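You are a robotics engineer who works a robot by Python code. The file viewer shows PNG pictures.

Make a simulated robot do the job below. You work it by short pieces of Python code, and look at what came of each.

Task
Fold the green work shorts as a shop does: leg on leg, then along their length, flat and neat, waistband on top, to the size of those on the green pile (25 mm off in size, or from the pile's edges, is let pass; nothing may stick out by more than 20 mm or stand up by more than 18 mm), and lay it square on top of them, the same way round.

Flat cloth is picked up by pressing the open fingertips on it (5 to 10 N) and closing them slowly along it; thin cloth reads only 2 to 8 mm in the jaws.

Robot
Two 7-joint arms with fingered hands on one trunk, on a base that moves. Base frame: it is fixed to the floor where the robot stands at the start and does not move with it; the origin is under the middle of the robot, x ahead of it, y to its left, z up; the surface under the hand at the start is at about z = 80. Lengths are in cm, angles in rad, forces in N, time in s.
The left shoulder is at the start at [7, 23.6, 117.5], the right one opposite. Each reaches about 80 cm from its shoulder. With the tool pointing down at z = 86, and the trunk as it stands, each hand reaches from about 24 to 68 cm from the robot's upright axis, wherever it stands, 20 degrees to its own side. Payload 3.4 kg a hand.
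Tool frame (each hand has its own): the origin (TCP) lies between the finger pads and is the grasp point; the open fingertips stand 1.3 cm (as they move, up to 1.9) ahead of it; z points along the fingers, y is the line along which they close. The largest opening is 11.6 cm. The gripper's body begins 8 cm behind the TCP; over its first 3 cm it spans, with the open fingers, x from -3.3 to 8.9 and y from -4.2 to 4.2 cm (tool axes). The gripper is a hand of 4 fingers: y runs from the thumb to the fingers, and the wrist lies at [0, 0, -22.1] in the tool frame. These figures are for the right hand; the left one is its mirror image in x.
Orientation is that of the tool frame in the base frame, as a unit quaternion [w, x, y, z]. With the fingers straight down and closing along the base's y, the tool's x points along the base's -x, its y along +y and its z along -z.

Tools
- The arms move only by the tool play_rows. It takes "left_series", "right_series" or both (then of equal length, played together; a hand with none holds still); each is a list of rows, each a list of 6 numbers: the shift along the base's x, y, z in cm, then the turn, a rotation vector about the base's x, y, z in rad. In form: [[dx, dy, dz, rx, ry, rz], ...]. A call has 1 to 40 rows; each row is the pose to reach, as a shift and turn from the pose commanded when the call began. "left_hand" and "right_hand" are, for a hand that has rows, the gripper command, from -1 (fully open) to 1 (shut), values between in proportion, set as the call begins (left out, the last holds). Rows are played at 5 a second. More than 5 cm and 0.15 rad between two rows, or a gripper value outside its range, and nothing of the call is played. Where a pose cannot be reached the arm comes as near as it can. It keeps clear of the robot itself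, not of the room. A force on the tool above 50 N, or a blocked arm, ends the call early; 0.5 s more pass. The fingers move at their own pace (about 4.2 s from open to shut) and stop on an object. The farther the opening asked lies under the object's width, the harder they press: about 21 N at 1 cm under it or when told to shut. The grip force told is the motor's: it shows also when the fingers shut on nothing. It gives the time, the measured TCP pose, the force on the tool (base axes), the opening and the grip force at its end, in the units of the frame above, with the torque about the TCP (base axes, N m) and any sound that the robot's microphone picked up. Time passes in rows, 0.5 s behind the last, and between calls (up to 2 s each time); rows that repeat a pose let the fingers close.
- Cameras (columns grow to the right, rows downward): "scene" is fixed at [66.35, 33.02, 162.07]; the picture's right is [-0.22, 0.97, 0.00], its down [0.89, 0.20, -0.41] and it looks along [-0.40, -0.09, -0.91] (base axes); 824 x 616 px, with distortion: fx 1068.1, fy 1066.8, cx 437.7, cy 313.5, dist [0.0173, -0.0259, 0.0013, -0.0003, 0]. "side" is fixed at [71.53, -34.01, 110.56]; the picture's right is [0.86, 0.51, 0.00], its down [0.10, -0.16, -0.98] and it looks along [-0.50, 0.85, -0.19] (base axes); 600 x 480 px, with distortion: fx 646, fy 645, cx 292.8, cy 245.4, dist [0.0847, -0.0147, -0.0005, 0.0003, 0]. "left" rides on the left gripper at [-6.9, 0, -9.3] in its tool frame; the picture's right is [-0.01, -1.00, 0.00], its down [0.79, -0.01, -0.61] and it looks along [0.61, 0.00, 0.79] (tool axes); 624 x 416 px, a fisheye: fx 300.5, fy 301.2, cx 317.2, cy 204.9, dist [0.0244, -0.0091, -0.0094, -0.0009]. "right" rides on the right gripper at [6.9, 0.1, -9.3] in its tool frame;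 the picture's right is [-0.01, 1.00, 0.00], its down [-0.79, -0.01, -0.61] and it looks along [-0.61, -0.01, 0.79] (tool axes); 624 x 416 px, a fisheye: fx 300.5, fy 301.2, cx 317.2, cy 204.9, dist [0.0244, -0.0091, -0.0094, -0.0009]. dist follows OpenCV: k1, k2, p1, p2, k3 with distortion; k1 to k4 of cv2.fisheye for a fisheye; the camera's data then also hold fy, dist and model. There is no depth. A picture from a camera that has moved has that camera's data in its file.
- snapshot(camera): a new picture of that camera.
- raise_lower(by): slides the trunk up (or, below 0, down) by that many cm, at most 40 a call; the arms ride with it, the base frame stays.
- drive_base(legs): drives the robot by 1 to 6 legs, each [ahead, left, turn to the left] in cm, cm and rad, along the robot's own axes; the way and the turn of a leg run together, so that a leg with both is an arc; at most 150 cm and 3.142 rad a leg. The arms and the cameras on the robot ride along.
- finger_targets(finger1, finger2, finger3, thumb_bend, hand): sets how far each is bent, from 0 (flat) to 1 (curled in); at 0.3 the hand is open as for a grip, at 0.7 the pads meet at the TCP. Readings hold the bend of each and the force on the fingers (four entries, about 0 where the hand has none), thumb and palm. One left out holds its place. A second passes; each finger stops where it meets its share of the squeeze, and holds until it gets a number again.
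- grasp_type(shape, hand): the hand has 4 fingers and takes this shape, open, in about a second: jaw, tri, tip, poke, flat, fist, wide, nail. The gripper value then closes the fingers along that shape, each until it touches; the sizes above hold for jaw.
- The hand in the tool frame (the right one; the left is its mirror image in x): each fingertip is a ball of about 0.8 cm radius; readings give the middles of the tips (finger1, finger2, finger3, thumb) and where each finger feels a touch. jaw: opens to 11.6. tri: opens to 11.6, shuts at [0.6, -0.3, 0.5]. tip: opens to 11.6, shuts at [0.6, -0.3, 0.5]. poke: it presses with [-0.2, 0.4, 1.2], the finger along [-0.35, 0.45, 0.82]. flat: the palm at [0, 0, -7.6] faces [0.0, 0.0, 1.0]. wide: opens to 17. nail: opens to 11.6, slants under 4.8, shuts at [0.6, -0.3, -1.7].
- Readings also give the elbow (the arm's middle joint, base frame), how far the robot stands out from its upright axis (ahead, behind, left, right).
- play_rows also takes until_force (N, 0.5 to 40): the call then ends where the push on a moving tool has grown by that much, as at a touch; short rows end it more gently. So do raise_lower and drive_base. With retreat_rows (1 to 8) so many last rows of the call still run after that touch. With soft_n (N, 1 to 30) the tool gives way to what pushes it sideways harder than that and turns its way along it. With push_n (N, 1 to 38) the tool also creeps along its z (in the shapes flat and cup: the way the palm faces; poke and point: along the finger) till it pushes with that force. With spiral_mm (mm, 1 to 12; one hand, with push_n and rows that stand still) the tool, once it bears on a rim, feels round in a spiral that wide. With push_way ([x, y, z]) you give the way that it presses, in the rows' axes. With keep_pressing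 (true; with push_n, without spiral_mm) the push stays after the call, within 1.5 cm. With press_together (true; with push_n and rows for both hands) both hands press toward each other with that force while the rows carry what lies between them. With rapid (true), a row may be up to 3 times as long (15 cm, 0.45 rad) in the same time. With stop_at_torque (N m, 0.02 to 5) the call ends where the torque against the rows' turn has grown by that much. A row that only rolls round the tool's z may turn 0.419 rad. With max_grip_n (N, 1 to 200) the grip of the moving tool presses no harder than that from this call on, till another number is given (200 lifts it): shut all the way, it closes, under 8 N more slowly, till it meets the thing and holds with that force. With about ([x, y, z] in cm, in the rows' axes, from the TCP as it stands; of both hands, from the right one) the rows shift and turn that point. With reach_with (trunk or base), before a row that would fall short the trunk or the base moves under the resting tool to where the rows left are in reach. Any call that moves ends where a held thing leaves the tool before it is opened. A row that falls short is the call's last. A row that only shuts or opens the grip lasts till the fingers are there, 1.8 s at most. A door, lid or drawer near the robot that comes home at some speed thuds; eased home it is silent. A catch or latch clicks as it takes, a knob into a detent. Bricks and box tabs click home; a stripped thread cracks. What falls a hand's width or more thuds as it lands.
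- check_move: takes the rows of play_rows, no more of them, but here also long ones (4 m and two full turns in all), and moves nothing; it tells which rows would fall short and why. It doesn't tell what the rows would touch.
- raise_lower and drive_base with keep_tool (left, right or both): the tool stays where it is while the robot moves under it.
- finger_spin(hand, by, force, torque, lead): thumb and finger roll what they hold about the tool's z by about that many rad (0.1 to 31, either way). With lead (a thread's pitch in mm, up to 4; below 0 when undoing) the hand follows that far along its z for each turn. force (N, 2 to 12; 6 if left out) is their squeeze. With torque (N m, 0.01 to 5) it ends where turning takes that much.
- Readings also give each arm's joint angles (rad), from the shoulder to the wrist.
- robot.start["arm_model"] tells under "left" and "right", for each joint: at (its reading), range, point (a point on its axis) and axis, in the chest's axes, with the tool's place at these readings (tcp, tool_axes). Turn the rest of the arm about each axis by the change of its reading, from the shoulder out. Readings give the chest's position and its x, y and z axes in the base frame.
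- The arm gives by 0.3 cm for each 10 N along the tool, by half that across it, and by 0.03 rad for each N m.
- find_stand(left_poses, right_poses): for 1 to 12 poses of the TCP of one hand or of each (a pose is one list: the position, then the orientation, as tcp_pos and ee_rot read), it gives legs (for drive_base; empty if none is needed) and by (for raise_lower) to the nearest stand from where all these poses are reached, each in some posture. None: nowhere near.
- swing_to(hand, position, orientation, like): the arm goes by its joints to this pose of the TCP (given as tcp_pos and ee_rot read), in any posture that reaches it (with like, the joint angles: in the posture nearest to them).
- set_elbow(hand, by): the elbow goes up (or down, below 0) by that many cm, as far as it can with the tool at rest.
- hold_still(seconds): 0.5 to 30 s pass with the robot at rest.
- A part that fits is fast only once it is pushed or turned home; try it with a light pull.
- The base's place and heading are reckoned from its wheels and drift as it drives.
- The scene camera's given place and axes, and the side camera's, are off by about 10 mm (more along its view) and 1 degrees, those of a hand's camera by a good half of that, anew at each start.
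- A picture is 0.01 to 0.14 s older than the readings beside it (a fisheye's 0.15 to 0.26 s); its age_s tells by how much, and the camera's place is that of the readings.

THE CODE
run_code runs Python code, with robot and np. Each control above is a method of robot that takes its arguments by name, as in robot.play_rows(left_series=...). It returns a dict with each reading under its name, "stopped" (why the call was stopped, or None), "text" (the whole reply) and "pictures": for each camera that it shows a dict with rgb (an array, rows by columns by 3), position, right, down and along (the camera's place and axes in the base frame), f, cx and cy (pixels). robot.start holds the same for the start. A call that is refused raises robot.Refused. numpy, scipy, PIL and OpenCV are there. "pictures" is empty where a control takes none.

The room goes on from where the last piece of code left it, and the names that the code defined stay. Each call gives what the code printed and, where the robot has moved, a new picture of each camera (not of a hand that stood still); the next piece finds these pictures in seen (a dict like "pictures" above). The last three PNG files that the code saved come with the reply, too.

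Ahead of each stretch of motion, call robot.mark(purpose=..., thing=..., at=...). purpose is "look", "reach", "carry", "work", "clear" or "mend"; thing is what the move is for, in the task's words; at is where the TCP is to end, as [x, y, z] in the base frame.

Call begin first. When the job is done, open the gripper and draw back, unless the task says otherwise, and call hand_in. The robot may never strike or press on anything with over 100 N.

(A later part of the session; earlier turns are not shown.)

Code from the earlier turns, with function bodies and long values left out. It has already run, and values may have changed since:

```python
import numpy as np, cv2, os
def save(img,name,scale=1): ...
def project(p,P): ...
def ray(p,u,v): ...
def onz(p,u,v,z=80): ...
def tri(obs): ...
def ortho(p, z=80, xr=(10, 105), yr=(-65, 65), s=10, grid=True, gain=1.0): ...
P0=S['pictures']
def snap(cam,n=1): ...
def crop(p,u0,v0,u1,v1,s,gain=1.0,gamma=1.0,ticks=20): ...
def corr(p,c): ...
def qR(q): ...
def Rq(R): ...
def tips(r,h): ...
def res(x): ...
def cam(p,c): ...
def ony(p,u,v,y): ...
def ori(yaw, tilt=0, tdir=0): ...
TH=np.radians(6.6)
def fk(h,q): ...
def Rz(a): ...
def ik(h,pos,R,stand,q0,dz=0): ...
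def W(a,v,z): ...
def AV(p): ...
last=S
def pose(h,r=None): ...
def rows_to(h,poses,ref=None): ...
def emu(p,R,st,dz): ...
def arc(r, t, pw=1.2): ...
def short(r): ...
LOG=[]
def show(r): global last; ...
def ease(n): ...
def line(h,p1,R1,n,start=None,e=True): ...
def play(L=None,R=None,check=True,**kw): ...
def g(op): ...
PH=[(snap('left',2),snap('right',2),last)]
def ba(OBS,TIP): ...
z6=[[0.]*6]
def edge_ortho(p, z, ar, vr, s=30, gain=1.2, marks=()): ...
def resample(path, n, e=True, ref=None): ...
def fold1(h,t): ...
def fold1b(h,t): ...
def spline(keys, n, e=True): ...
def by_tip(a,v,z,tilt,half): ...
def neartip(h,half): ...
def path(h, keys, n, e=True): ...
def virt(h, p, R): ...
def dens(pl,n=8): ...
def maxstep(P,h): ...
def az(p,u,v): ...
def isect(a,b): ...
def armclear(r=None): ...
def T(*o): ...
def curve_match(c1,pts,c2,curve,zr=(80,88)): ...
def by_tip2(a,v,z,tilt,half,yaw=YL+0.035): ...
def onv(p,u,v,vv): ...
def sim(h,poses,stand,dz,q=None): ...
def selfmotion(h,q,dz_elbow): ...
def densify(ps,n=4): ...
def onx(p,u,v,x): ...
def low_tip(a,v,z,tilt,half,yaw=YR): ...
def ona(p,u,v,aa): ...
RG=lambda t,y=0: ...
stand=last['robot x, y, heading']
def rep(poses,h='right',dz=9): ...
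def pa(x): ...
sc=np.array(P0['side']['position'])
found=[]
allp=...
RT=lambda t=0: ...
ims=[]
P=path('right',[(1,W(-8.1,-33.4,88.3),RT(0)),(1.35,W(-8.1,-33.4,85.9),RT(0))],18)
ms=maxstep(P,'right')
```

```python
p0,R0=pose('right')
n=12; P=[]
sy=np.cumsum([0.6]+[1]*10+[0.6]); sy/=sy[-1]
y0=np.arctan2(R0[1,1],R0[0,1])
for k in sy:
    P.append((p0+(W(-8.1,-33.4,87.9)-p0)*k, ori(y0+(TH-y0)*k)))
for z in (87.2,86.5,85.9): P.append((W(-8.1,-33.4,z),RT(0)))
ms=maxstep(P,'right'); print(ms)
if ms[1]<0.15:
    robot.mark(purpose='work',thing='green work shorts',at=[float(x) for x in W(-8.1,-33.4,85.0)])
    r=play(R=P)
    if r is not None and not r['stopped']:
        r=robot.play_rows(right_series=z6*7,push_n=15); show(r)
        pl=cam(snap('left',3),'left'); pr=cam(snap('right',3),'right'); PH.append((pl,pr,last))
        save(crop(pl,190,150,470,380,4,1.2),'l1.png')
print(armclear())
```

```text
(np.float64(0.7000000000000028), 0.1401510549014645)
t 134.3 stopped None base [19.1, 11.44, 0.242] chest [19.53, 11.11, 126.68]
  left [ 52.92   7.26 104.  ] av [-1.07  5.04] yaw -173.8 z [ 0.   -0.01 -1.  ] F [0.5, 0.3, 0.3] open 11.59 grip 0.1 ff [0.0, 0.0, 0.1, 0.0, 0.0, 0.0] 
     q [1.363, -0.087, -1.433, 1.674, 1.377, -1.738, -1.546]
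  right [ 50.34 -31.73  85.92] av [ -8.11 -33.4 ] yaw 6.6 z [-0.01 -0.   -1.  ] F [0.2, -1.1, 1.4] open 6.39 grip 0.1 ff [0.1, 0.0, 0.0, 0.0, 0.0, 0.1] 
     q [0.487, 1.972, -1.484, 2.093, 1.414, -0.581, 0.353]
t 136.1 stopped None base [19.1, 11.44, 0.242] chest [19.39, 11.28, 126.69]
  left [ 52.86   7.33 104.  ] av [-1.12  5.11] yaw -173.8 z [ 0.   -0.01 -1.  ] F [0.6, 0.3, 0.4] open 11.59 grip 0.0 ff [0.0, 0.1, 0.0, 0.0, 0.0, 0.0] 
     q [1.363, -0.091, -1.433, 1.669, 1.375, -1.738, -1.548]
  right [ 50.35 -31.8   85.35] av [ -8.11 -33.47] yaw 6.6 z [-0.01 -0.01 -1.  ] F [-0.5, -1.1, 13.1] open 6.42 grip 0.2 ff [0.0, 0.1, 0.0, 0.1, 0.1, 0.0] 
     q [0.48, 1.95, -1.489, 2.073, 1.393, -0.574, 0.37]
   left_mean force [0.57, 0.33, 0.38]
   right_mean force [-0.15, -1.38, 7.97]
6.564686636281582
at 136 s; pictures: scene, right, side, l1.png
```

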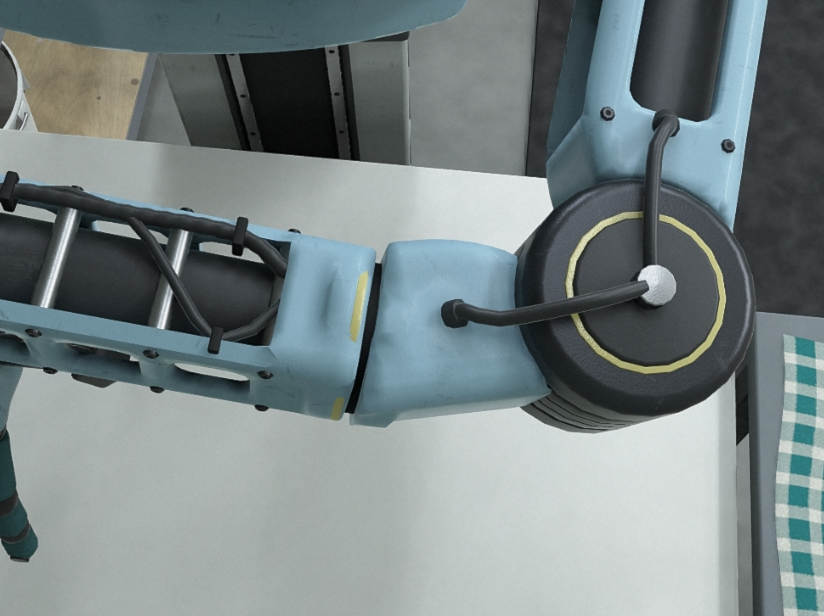

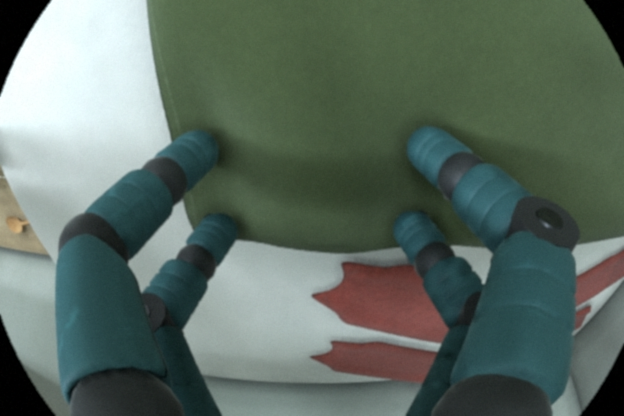

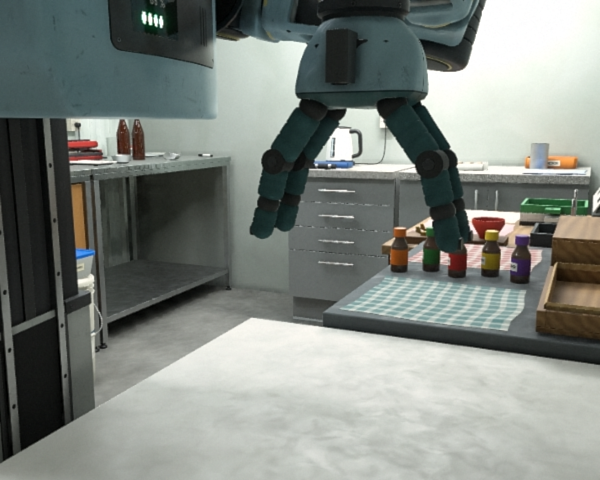

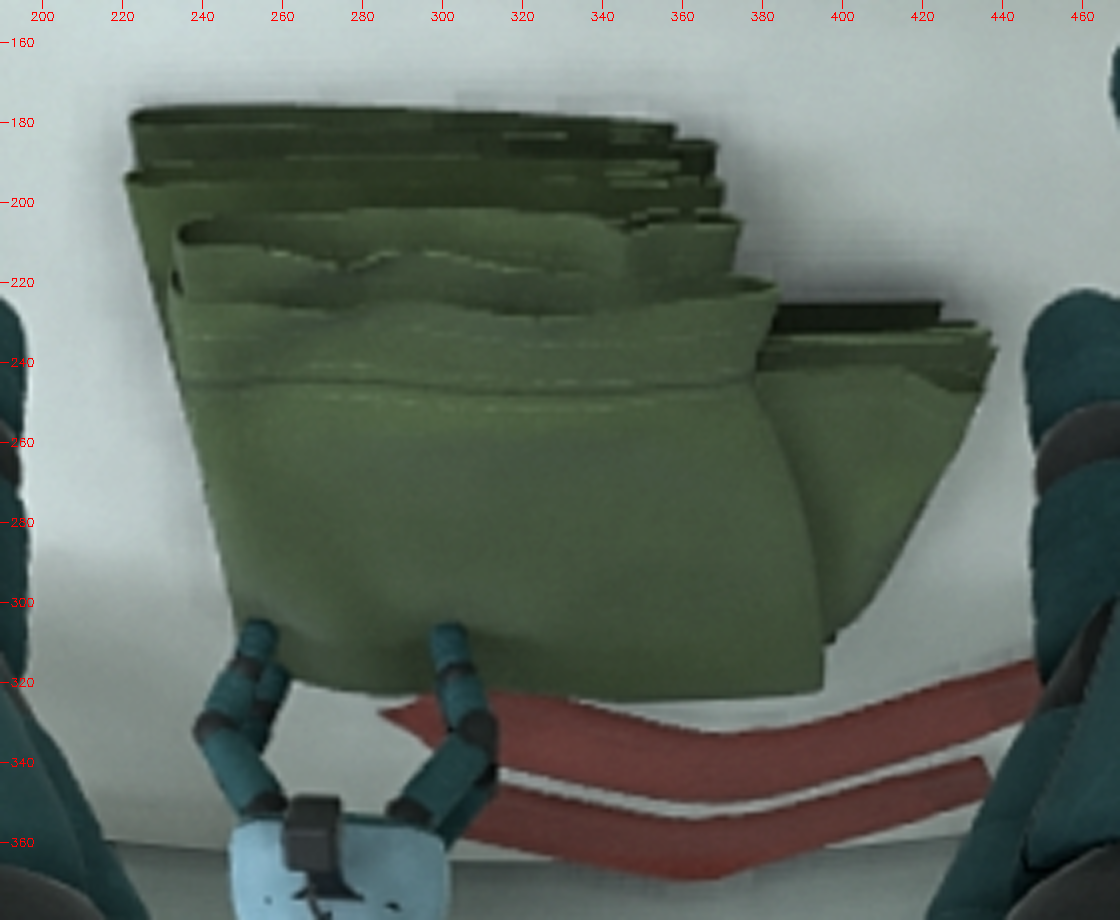

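```python
p0,R0=pose('right')
keys=[(0.6,W(-7.6,-33.5,88.2),RT()),(1.3,W(0,-33.7,89.3),RT()),(2.0,W(7.3,-33.8,88.3),RT()),(2.7,W(7.7,-33.8,85.6),RT())]
P=path('right',keys,12)
for p,R in P: print(np.round(AV(p),1),round(p[2],1),end=' | ')
print(maxstep(P,'right'))
robot.mark(purpose='work',thing='green work shorts',at=[float(x) for x in W(7.7,-33.8,85.2)])
r=play(R=P)
if r is not None and not r['stopped']:
    r=robot.play_rows(right_series=z6*7,push_n=15); show(r)
pl=cam(snap('left',3),'left'); pr=cam(snap('right',3),'right'); PH.append((pl,pr,last))
save(crop(pl,190,150,470,380,4,1.2),'l2.png')
print(armclear())
```

```text
[ -8.1 -33.5] 86.2 | [ -7.9 -33.5] 87.2 | [ -7.7 -33.5] 88.1 | [ -6.4 -33.5] 88.7 | [ -2.9 -33.6] 89.1 | [  0.6 -33.7] 89.3 | [  4.2 -33.8] 89.0 | [  6.9 -33.8] 88.5 | [  7.4 -33.8] 87.9 | [  7.6 -33.8] 87.1 | [  7.7 -33.8] 86.3 | [  7.7 -33.8] 85.6 | (np.float64(3.674600536072912), 0.003937754105964403)
t 139.1 stopped None base [19.1, 11.44, 0.242] chest [19.49, 11.21, 126.69]
  left [ 52.87   7.32 104.01] av [-1.11  5.1 ] yaw -173.8 z [ 0.   -0.01 -1.  ] F [1.0, 0.1, 0.4] open 11.59 grip 0.1 ff [0.1, 0.2, 0.0, 0.0, 0.0, 0.0] 
     q [1.363, -0.089, -1.433, 1.674, 1.375, -1.738, -1.545]
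  right [ 66.07 -30.27  85.24] av [  7.68 -33.76] yaw 6.6 z [-0.  0. -1.] F [-0.5, -0.1, 5.7] open 6.33 grip 0.0 ff [0.0, 0.0, 0.0, 0.0, 0.0, 0.1] 
     q [0.56, 1.538, -1.145, 1.611, 1.511, -0.99, 0.213]
t 141.1 stopped None base [19.1, 11.44, 0.242] chest [19.42, 11.26, 126.68]
  left [ 52.85   7.32 104.01] av [-1.13  5.1 ] yaw -173.8 z [ 0.   -0.01 -1.  ] F [1.0, -0.1, 0.3] open 11.59 grip 0.0 ff [0.0, 0.0, 0.1, 0.0, 0.0, 0.0] 
     q [1.363, -0.091, -1.433, 1.67, 1.375, -1.738, -1.546]
  right [ 66.12 -30.23  85.08] av [  7.74 -33.72] yaw 6.6 z [-0.01  0.   -1.  ] F [0.2, -1.1, 14.1] open 6.37 grip 0.1 ff [0.0, 0.0, 0.0, 0.0, 0.0, 0.0] 
     q [0.562, 1.525, -1.143, 1.595, 1.513, -0.998, 0.204]
   left_mean force [0.93, 0.07, 0.3]
   right_mean force [0.57, -1.01, 12.7]
10.896061910598856
at 141 s; pictures: scene, right, side, l2.png
```

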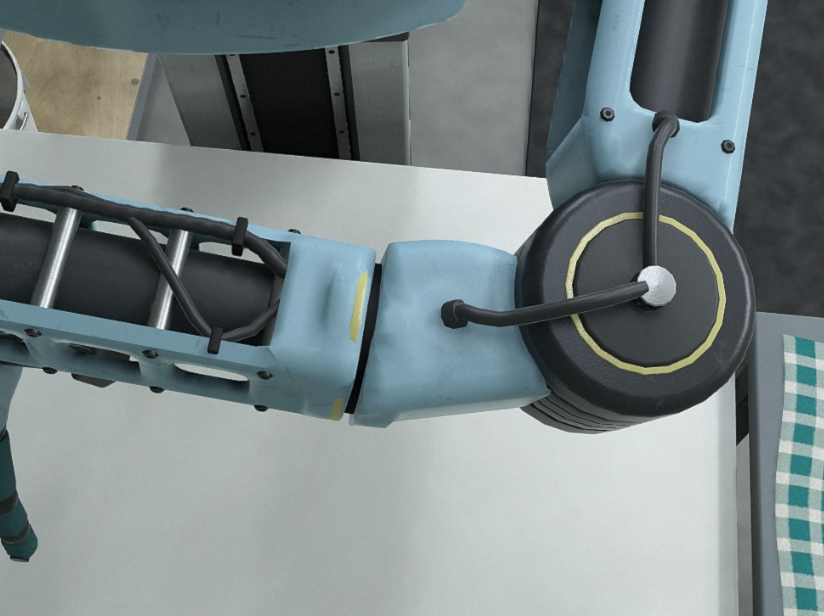

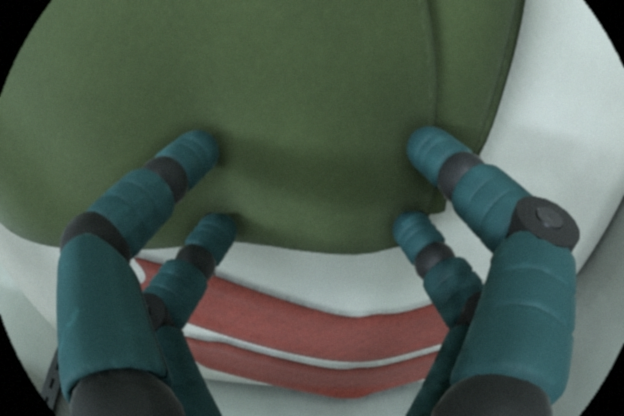

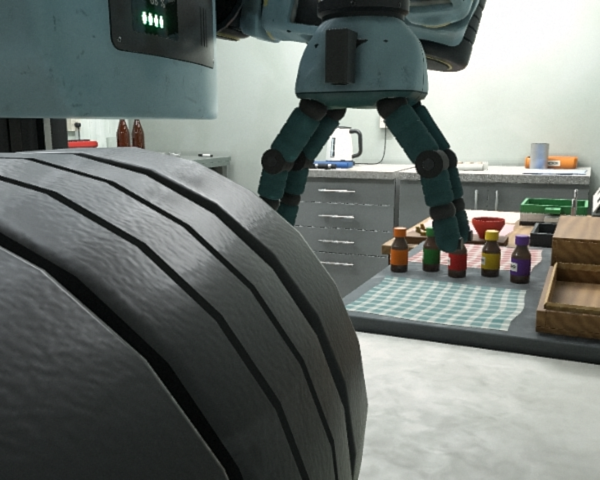

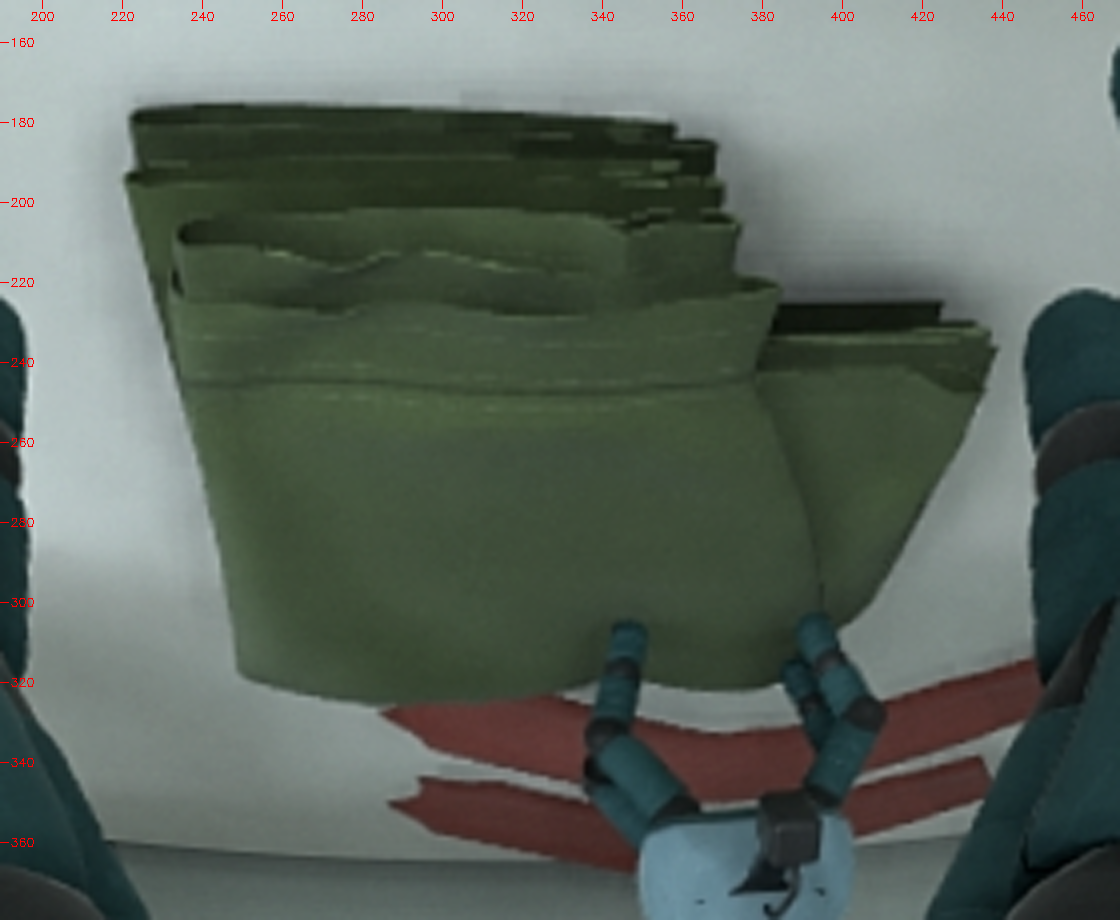

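```python
plA,prA,_=PH[-3]
save(crop(prA,520,40,624,240,6,1.0),'r3.png')
save(crop(pl,215,170,445,260,6,1.5),'l3.png')
```

```text
at 141 s; pictures: r3.png, l3.png
```

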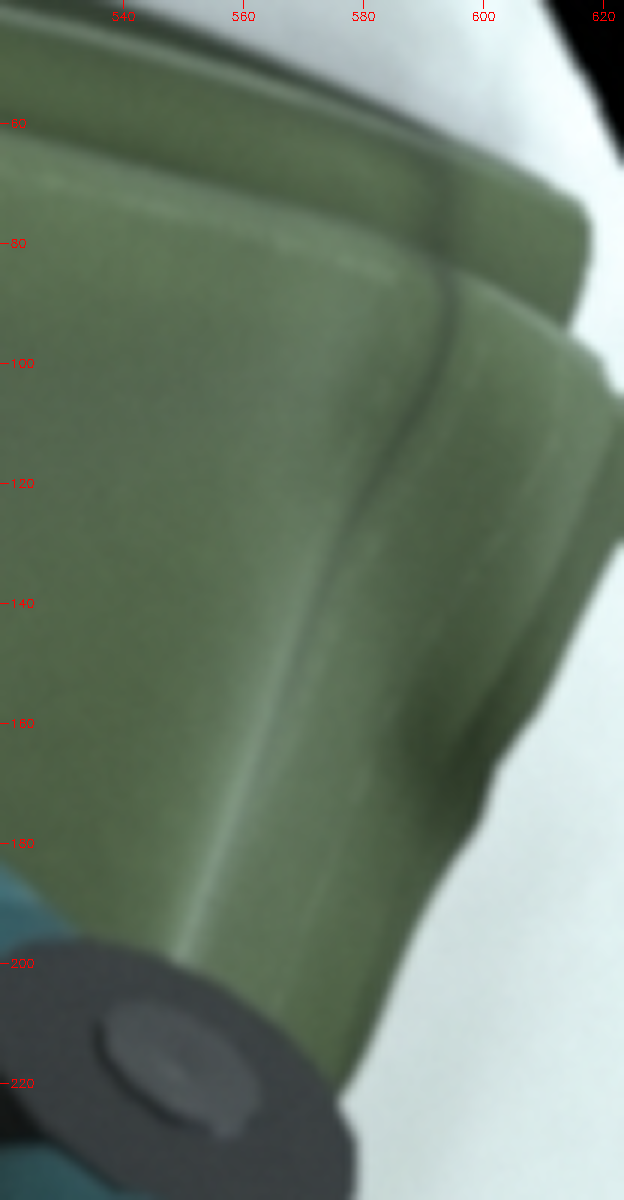

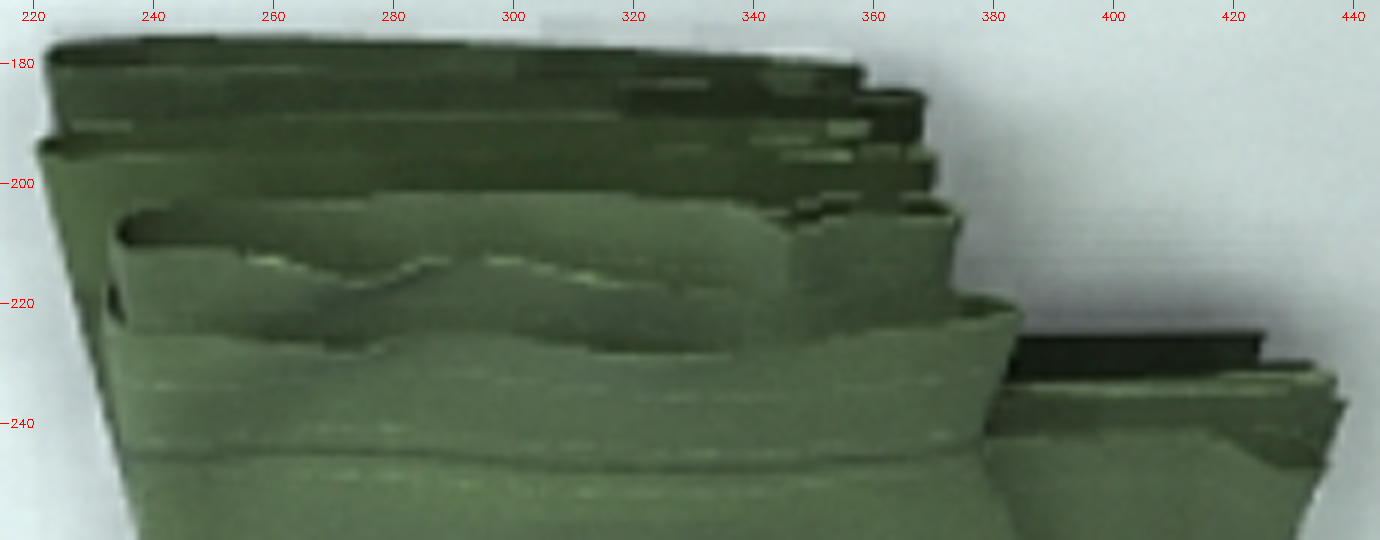

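```python
seamL=[(234,245),(250,245.5),(265,244.5),(280,244.3),(300,245.5),(320,247),(340,247),(360,246.3),(378,244.5)]
seamR=[(594,86),(594,95),(590,105),(583,118),(575,135),(567,155),(560,175),(553,195)]
print(np.round(curve_match(prA,seamR,plA,seamL),2))
edgeL=[(233,222),(238,225),(255,226),(265,227),(274,228.3),(283,225.5),(295,225),(310,227),(325,228.5),(340,228.3),(360,224.5),(384,221)]
edgeR=[(621,106),(618,118),(612,133),(605,148),(598,161),(596,175),(590,192),(583,208),(577,221)]
print(np.round(curve_match(prA,edgeR,plA,edgeL),2))
print('pile seam end',T((prA,593,70),(plA,229,225)))
print('pile corner',T((prA,617,76),(plA,221,194)))
```

```text
[[-12.6  -15.75  85.25   0.26]
 [-12.02 -15.7   85.4    0.24]
 [-11.24 -15.74  85.3    0.24]
 [-10.18 -15.93  85.15   0.06]
 [ -8.78 -15.99  84.95   0.21]
 [ -7.12 -16.    84.85   0.05]
 [ -5.47 -15.98  84.9    0.29]
 [ -3.78 -15.99  85.05   0.21]]
[[-11.92 -11.64  85.3    0.06]
 [-10.99 -11.99  85.55   0.32]
 [ -9.69 -12.12  85.5    0.24]
 [ -8.37 -12.32  85.45   0.34]
 [ -7.19 -12.55  85.4    0.25]
 [ -6.01 -12.17  85.5    0.28]
 [ -4.4  -11.95  85.5    0.27]
 [ -2.9  -12.07  85.65   0.27]
 [ -1.61 -12.12  85.75   0.32]]
pile seam end (array([-13.46, -13.94,  83.29]), array([0.08, 0.08]))
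pile corner (array([-13.82,  -9.31,  82.51]), array([0.07, 0.07]))
at 141 s; pictures: none, as the robot has not moved
```

```python
YLL=TH+np.pi
LT=lambda t=0: ori(YLL,t,TH-np.pi/2)
print(np.round(LT(0),2),np.round(pose('left')[1],2))
def ltip(a,v,z,t):
    R=LT(t); x=R[:,0]; s=-1.9 if x[2]>=0 else 1.9
    return W(a,v,z)-R@np.array([s,0,0.5]),R
for t in (0.3,0.45):
    p1,R1=ltip(-2.5,-12.6,88,t); p2,R2=ltip(-2.5,-12.6,85.1,t)
    print(AV(p2),p2[2])
    PL=path('left',[(1,p1,R1),(1.25,p2,R2)],12)
    for o in sim('left',PL[::3]+[PL[-1]],stand,9): print(np.round(o[0],1),round(o[1],1),np.round(o[2],2),'err',o[3],np.round(o[4]))
    print(short(robot.check_move(left_series=rows_to('left',PL))))
print([j['range'] for j in robot.start['arm_model']['left']['joints']] if 'joints' in robot.start['arm_model']['left'] else robot.start['arm_model']['left'].keys())
```

```text
[[ 0.11 -0.99  0.  ]
 [-0.99 -0.11  0.  ]
 [ 0.    0.   -1.  ]] [[ 0.11 -0.99  0.  ]
 [-0.99 -0.11 -0.01]
 [ 0.01  0.   -1.  ]]
[ -2.5  -14.27] 86.13915663721934
[-1.3  2.9] 102.9 [ 1.34 -0.15 -1.45  1.61  1.35 -1.69 -1.55] err 0.0 [ 47.  36. 121.]
[-1.9 -6. ] 97.9 [ 1.27 -0.35 -1.56  1.34  1.28 -1.43 -1.59] err 0.12 [ 46.  30. 119.]
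[ -2.4 -12.9] 92.3 [ 1.01 -0.35 -1.57  1.28  1.02 -1.21 -1.64] err 3.28 [ 44.  29. 113.]
[ -2.5 -14.3] 87.8 [ 0.85 -0.35 -1.57  1.21  0.88 -1.12 -1.71] err 4.06 [ 41.  29. 110.]
[ -2.5 -14.3] 86.1 [ 0.81 -0.35 -1.57  1.17  0.85 -1.1  -1.73] err 4.16 [ 41.  29. 109.]
{'left ': "row 5, 6, 7, 8, 9, 10, 11, 12 (row 5: the arm would meet the robot's body; short by 2.3 cm and 0.035 rad; no clear posture reaches the last pose from here; it does with the base 0.0 cm ahead and -10.0 to the left; it does with the tool turned by [-0.524, -0.07, 0.0] rad about the base axes; with reach_with the robot looks for a place from which the rows are in reach)"}
[ -2.5  -14.09] 86.37665806598767
[-1.3  2.9] 102.9 [ 1.34 -0.13 -1.44  1.62  1.35 -1.68 -1.55] err 0.0 [ 47.  36. 121.]
[-1.9 -5.9] 98.0 [ 1.21 -0.28 -1.52  1.43  1.21 -1.4  -1.59] err 0.0 [ 46.  32. 118.]
[ -2.4 -12.8] 92.5 [ 1.   -0.35 -1.57  1.26  1.04 -1.13 -1.67] err 1.22 [ 44.  29. 113.]
[ -2.5 -14.1] 88.1 [ 0.85 -0.35 -1.57  1.18  0.92 -1.03 -1.74] err 1.92 [ 41.  29. 110.]
[ -2.5 -14.1] 86.4 [ 0.81 -0.35 -1.57  1.14  0.89 -1.01 -1.77] err 2.05 [ 41.  29. 109.]
{'left ': "row 6, 7, 8, 9, 10, 11, 12 (row 6: the arm would meet the robot's body; short by 1.0 cm and 0.017 rad; no clear posture reaches the last pose from here; it does with the base -7.1 cm ahead and -7.1 to the left; it does with the tool turned by [-0.332, -0.367, 0.157] rad about the base axes; with reach_with the robot looks for a place from which the rows are in reach)"}
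dict_keys(['at', 'range', 'point', 'axis', 'slides', 'tcp', 'tool_axes'])
at 141 s; pictures: scene, side
```

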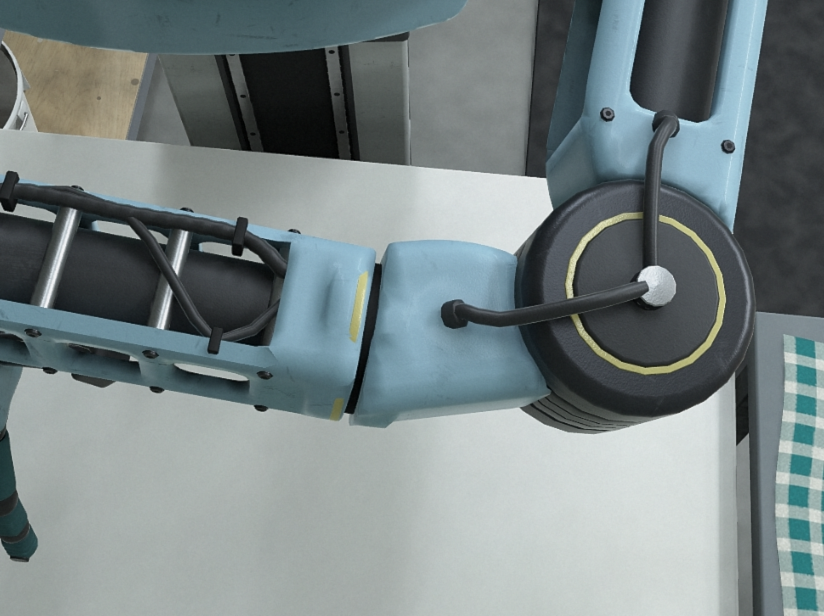

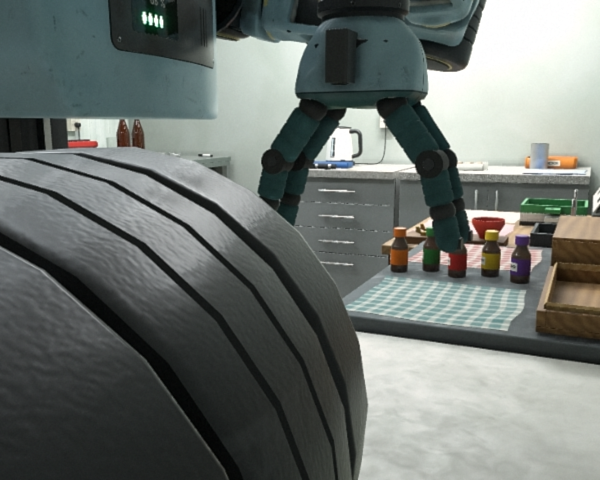

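```python
keys=[(0.7,W(7.3,-33.8,88.0),RT()),(1.3,W(2.0,-34,89.0),RT()),(2.0,W(-4,-34.1,88.6),RT())]
P=path('right',keys,9)
for p,R in P: print(np.round(AV(p),1),round(p[2],1),end=' | ')
print(maxstep(P,'right'))
robot.mark(purpose='work',thing='green work shorts',at=[float(x) for x in W(-4,-34.1,85.2)])
r=play(R=P)
pl=cam(snap('left',4),'left'); pr=cam(snap('right',4),'right'); PH.append((pl,pr,last))
save(crop(pl,190,150,470,380,4,1.2),'l4.png')
save(crop(pr,0,0,624,416,2,1.3),'r4.png')
print(armclear())
```

```text
[  7.7 -33.7] 85.9 | [  7.6 -33.7] 86.8 | [  7.4 -33.8] 87.7 | [  6.5 -33.8] 88.4 | [  3.7 -34. ] 88.9 | [  1.1 -34. ] 89.0 | [ -1.  -34.1] 88.9 | [ -2.8 -34.1] 88.8 | [ -4.  -34.1] 88.6 | (np.float64(2.91919666381745), 0.0033919626745320544)
t 143.5 stopped None base [19.1, 11.44, 0.242] chest [19.55, 11.11, 126.68]
  left [ 52.93   7.25 104.01] av [-1.06  5.03] yaw -173.8 z [ 0.   -0.01 -1.  ] F [0.6, 0.4, 0.2] open 11.59 grip 0.1 ff [0.0, 0.1, 0.1, 0.1, 0.0, 0.0] 
     q [1.363, -0.087, -1.433, 1.674, 1.377, -1.738, -1.546]
  right [ 54.44 -31.97  88.16] av [ -4.07 -34.11] yaw 6.6 z [ 0.01  0.01 -1.  ] F [0.6, -0.5, -0.6] open 6.44 grip 0.1 ff [0.0, 0.0, 0.0, 0.1, 0.0, 0.1] 
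     q [0.466, 1.965, -1.337, 2.037, 1.559, -0.667, 0.257]
6.896742150274786
at 143 s; pictures: scene, right, side, l4.png, r4.png
```

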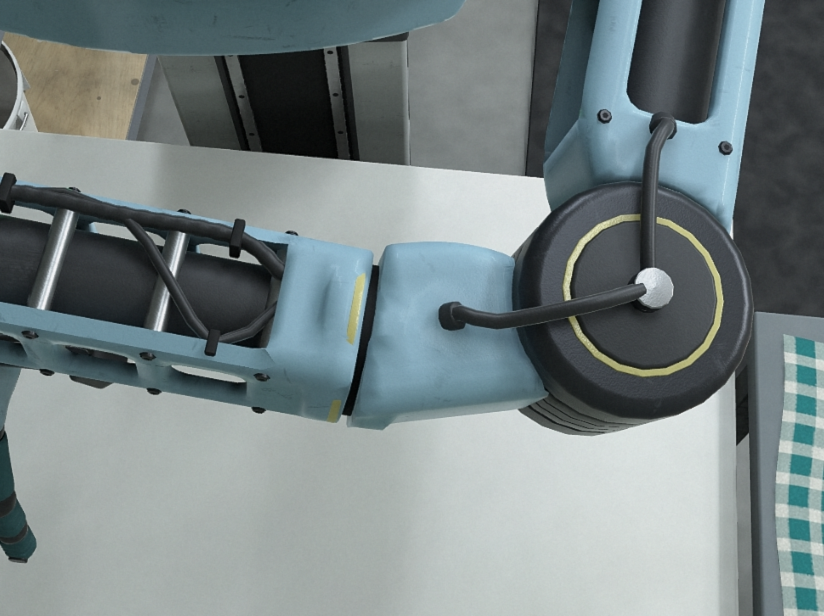

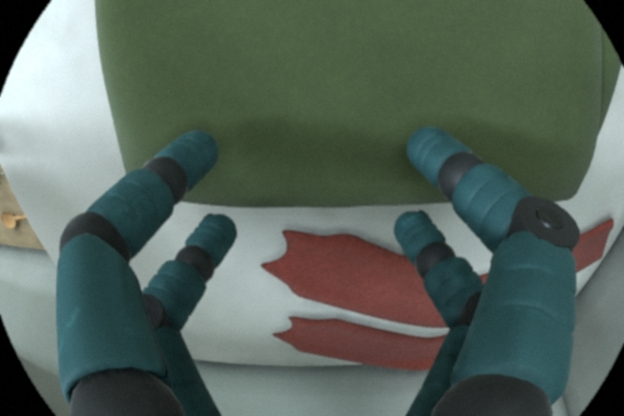

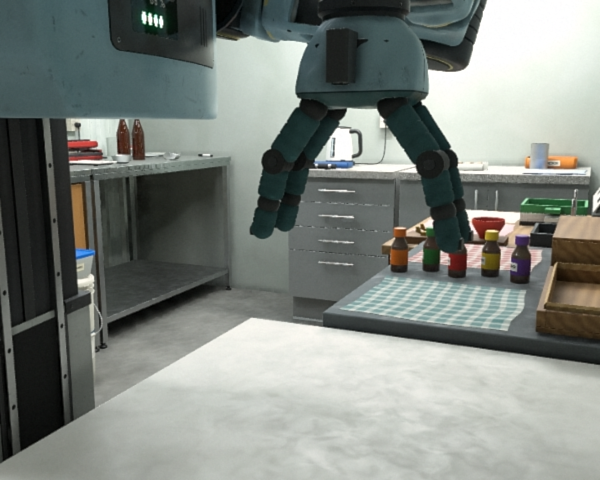

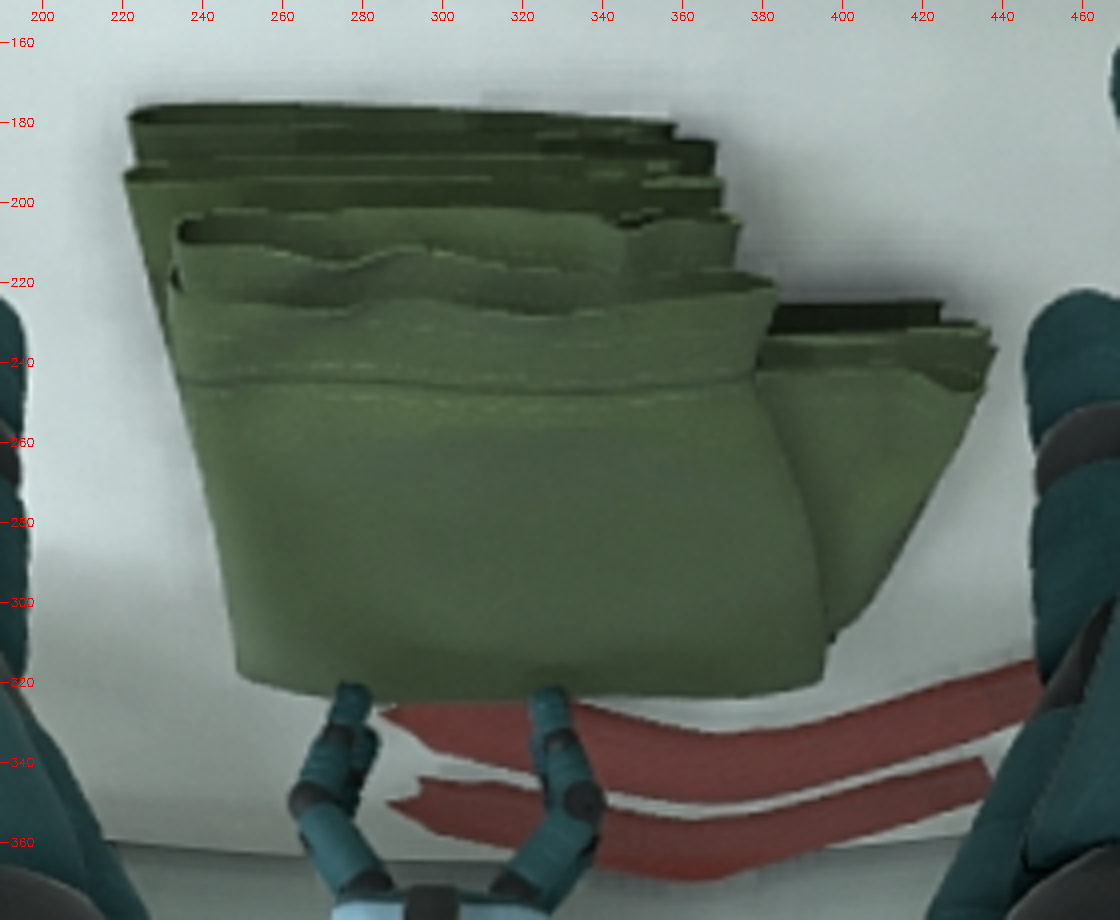

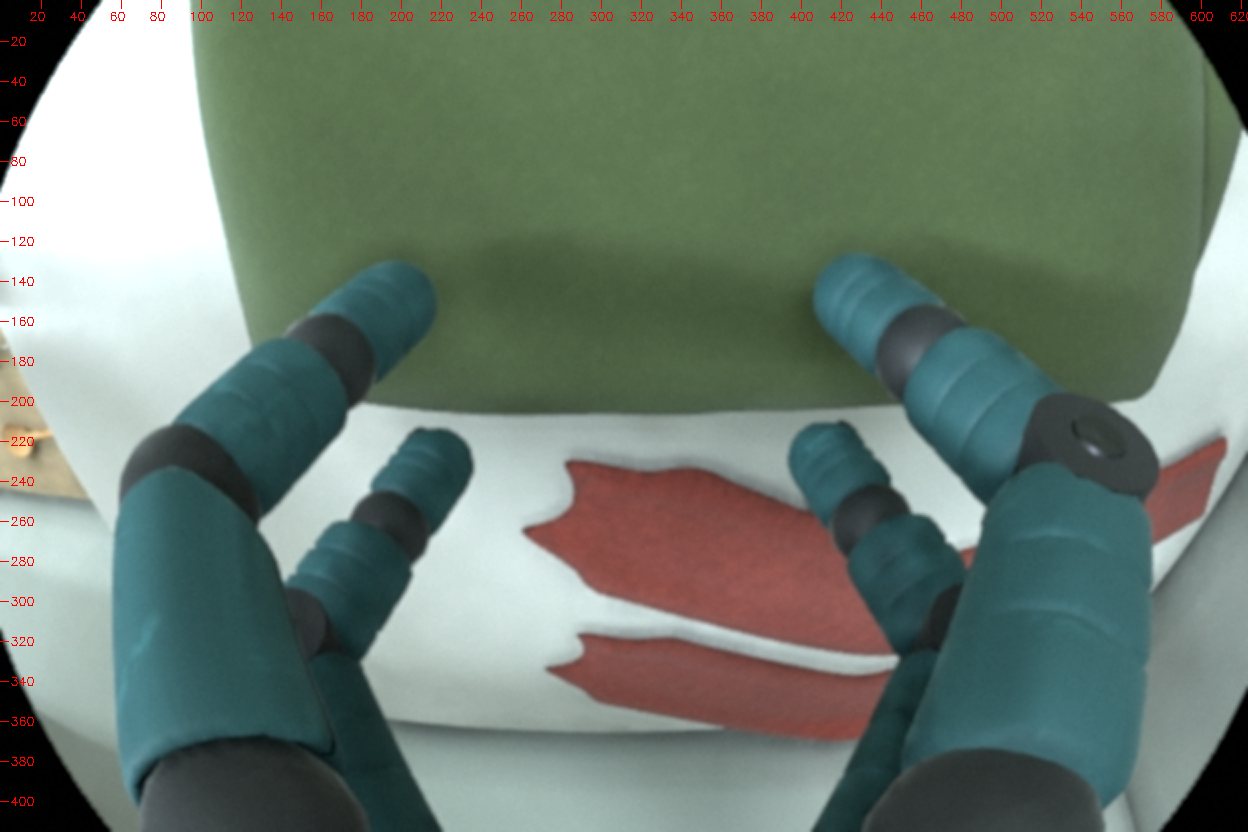

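```python
def sil(p,us,v0,v1):
    out=[]; im=p['rgb'].astype(float)
    for u in us:
        col=im[v0:v1,u-1:u+2].mean(1)
        gcol=col[:3].mean(0); d=np.abs(col-gcol).sum(1); bg=d[-3:].mean(); 
        k=np.argmax(d>0.5*max(d.max()*0.6,bg)) 
        thr=0.5*d[min(k+3,len(d)-1)]
        k=np.argmax(d>thr); f=(thr-d[k-1])/(d[k]-d[k-1])
        out.append((u,v0+k-1+f))
    return np.array(out)
def tang(p,pts,z=85.3):
    o=np.r_[AV(p['position']),p['position'][2]]
    X=np.array([np.r_[AV(onz(p,u,v,z)),z] for u,v in pts]); return o,X
sl=sil(pl,[252,258,264,290,298,306,314,340,350,360,370,380,390],310,330)
sr=sil(pr,[186,200,220,260,300,340,380,420,440,560],190,211)
print(np.round(sl,1).tolist(),np.round(sr,1).tolist())
def loopfit(views,a):
    Ls=[]
    for o,X in views:
        v=np.interp(a,X[:,0],X[:,1]); d=np.array([v-o[1],X[0,2]-o[2]]); d/=np.linalg.norm(d)
        n=np.array([d[1],-d[0]]); n=n if n[1]>0 else -n
        Ls.append((n,n@np.array([v,X[0,2]])))
    res=[]
    for r in (0,0.8,1.3):
        c=np.linalg.lstsq(np.array([n for n,_ in Ls]),np.array([d-r for _,d in Ls]),rcond=None)[0]
        res.append((r,round(c[0]-r,2),round(c[1]+r,2)))
    return res
VL,VR=tang(pl,sl),tang(pr,sr)
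for a in (-10,-8,-4,0,4,8,11): print(a,[tuple(map(float,x)) for x in loopfit([VL,VR],a)])
```

```text
[[252.0, 319.9], [258.0, 321.6], [264.0, 323.1], [290.0, 325.8], [298.0, 325.4], [306.0, 312.8], [314.0, 313.1], [340.0, 314.7], [350.0, 324.3], [360.0, 324.2], [370.0, 324.3], [380.0, 323.7], [390.0, 321.6]] [[186.0, 201.5], [200.0, 203.6], [220.0, 205.5], [260.0, 207.4], [300.0, 206.6], [340.0, 207.2], [380.0, 205.2], [420.0, 203.8], [440.0, 202.6], [560.0, 200.4]]
-10 [(0.0, -36.77, 85.12), (0.8, -37.03, 85.3), (1.3, -37.19, 85.42)]
-8 [(0.0, -36.93, 85.2), (0.8, -37.19, 85.39), (1.3, -37.36, 85.5)]
-4 [(0.0, -39.7, 81.77), (0.8, -39.96, 81.96), (1.3, -40.12, 82.08)]
0 [(0.0, -40.71, 80.37), (0.8, -40.97, 80.56), (1.3, -41.13, 80.69)]
4 [(0.0, -37.67, 84.23), (0.8, -37.93, 84.41), (1.3, -38.09, 84.53)]
8 [(0.0, -36.88, 85.26), (0.8, -37.14, 85.45), (1.3, -37.31, 85.56)]
11 [(0.0, -37.13, 84.94), (0.8, -37.39, 85.12), (1.3, -37.55, 85.24)]
at 143 s; pictures: none, as the robot has not moved
```

```python
P=line('right',W(-4.1,-34.1,85.7),RT(),4)
r=play(R=P)
if r is not None and not r['stopped']:
    r=robot.play_rows(right_series=z6*7,push_n=18); show(r)
    plp=cam(snap('left',3),'left')
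    keys=[(0.7,W(-3.7,-34.1,87.7),RT()),(1.3,W(0.8,-34.1,88.6),RT()),(1.9,W(5.0,-34.1,88.2),RT())]
    P=path('right',keys,8)
    robot.mark(purpose='work',thing='green work shorts',at=[float(x) for x in W(5,-34.1,85.2)])
    r=play(R=P)
    pl=cam(snap('left',4),'left'); pr=cam(snap('right',4),'right'); PH.append((pl,pr,last))
    save(np.vstack([crop(PH[-2][0],230,290,420,345,6,1.3),crop(plp,230,290,420,345,6,1.3),crop(pl,230,290,420,345,6,1.3)]),'l5.png')
```

```text
t 144.7 stopped None base [19.1, 11.44, 0.242] chest [19.54, 11.12, 126.68]
  left [ 52.91   7.27 104.  ] av [-1.08  5.05] yaw -173.8 z [ 0.   -0.01 -1.  ] F [0.6, 0.4, 0.3] open 11.59 grip 0.1 ff [0.0, 0.1, 0.0, 0.0, 0.0, 0.0] 
     q [1.363, -0.087, -1.433, 1.676, 1.377, -1.738, -1.546]
  right [ 54.48 -31.99  85.72] av [ -4.03 -34.13] yaw 6.6 z [ 0. -0. -1.] F [0.6, -0.9, 1.7] open 6.44 grip 0.1 ff [0.0, 0.1, 0.1, 0.0, 0.0, 0.0] 
     q [0.438, 1.887, -1.347, 1.983, 1.494, -0.651, 0.305]
t 146.5 stopped None base [19.1, 11.44, 0.242] chest [19.39, 11.26, 126.69]
  left [ 52.85   7.33 104.01] av [-1.13  5.11] yaw -173.8 z [ 0.   -0.01 -1.  ] F [0.4, 0.4, 0.2] open 11.59 grip 0.0 ff [0.0, 0.0, 0.0, 0.1, 0.0, 0.0] 
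     q [1.363, -0.091, -1.433, 1.67, 1.375, -1.738, -1.548]
  right [ 54.4  -31.94  85.25] av [ -4.1  -34.07] yaw 6.6 z [-0.   -0.01 -1.  ] F [0.5, -2.9, 17.2] open 6.49 grip 0.0 ff [0.0, 0.0, 0.1, 0.0, 0.0, 0.1] 
     q [0.433, 1.868, -1.347, 1.965, 1.485, -0.651, 0.309]
   left_mean force [0.51, 0.38, 0.15]
   right_mean force [0.49, -2.12, 11.53]
t 148.8 stopped None base [19.1, 11.44, 0.242] chest [19.6, 11.1, 126.68]
  left [ 52.94   7.25 104.  ] av [-1.05  5.02] yaw -173.8 z [ 0.   -0.01 -1.  ] F [0.3, 0.1, 0.3] open 11.59 grip 0.1 ff [0.0, 0.1, 0.0, 0.0, 0.0, 0.0] 
     q [1.363, -0.087, -1.433, 1.677, 1.377, -1.738, -1.545]
  right [ 63.48 -30.93  87.57] av [  5.03 -34.11] yaw 6.6 z [-0.    0.01 -1.  ] F [-0.2, -0.5, -0.3] open 6.44 grip 0.0 ff [0.0, 0.0, 0.0, 0.0, 0.0, 0.0] 
     q [0.51, 1.686, -1.133, 1.754, 1.566, -0.941, 0.223]
at 149 s; pictures: scene, right, side, l5.png
```

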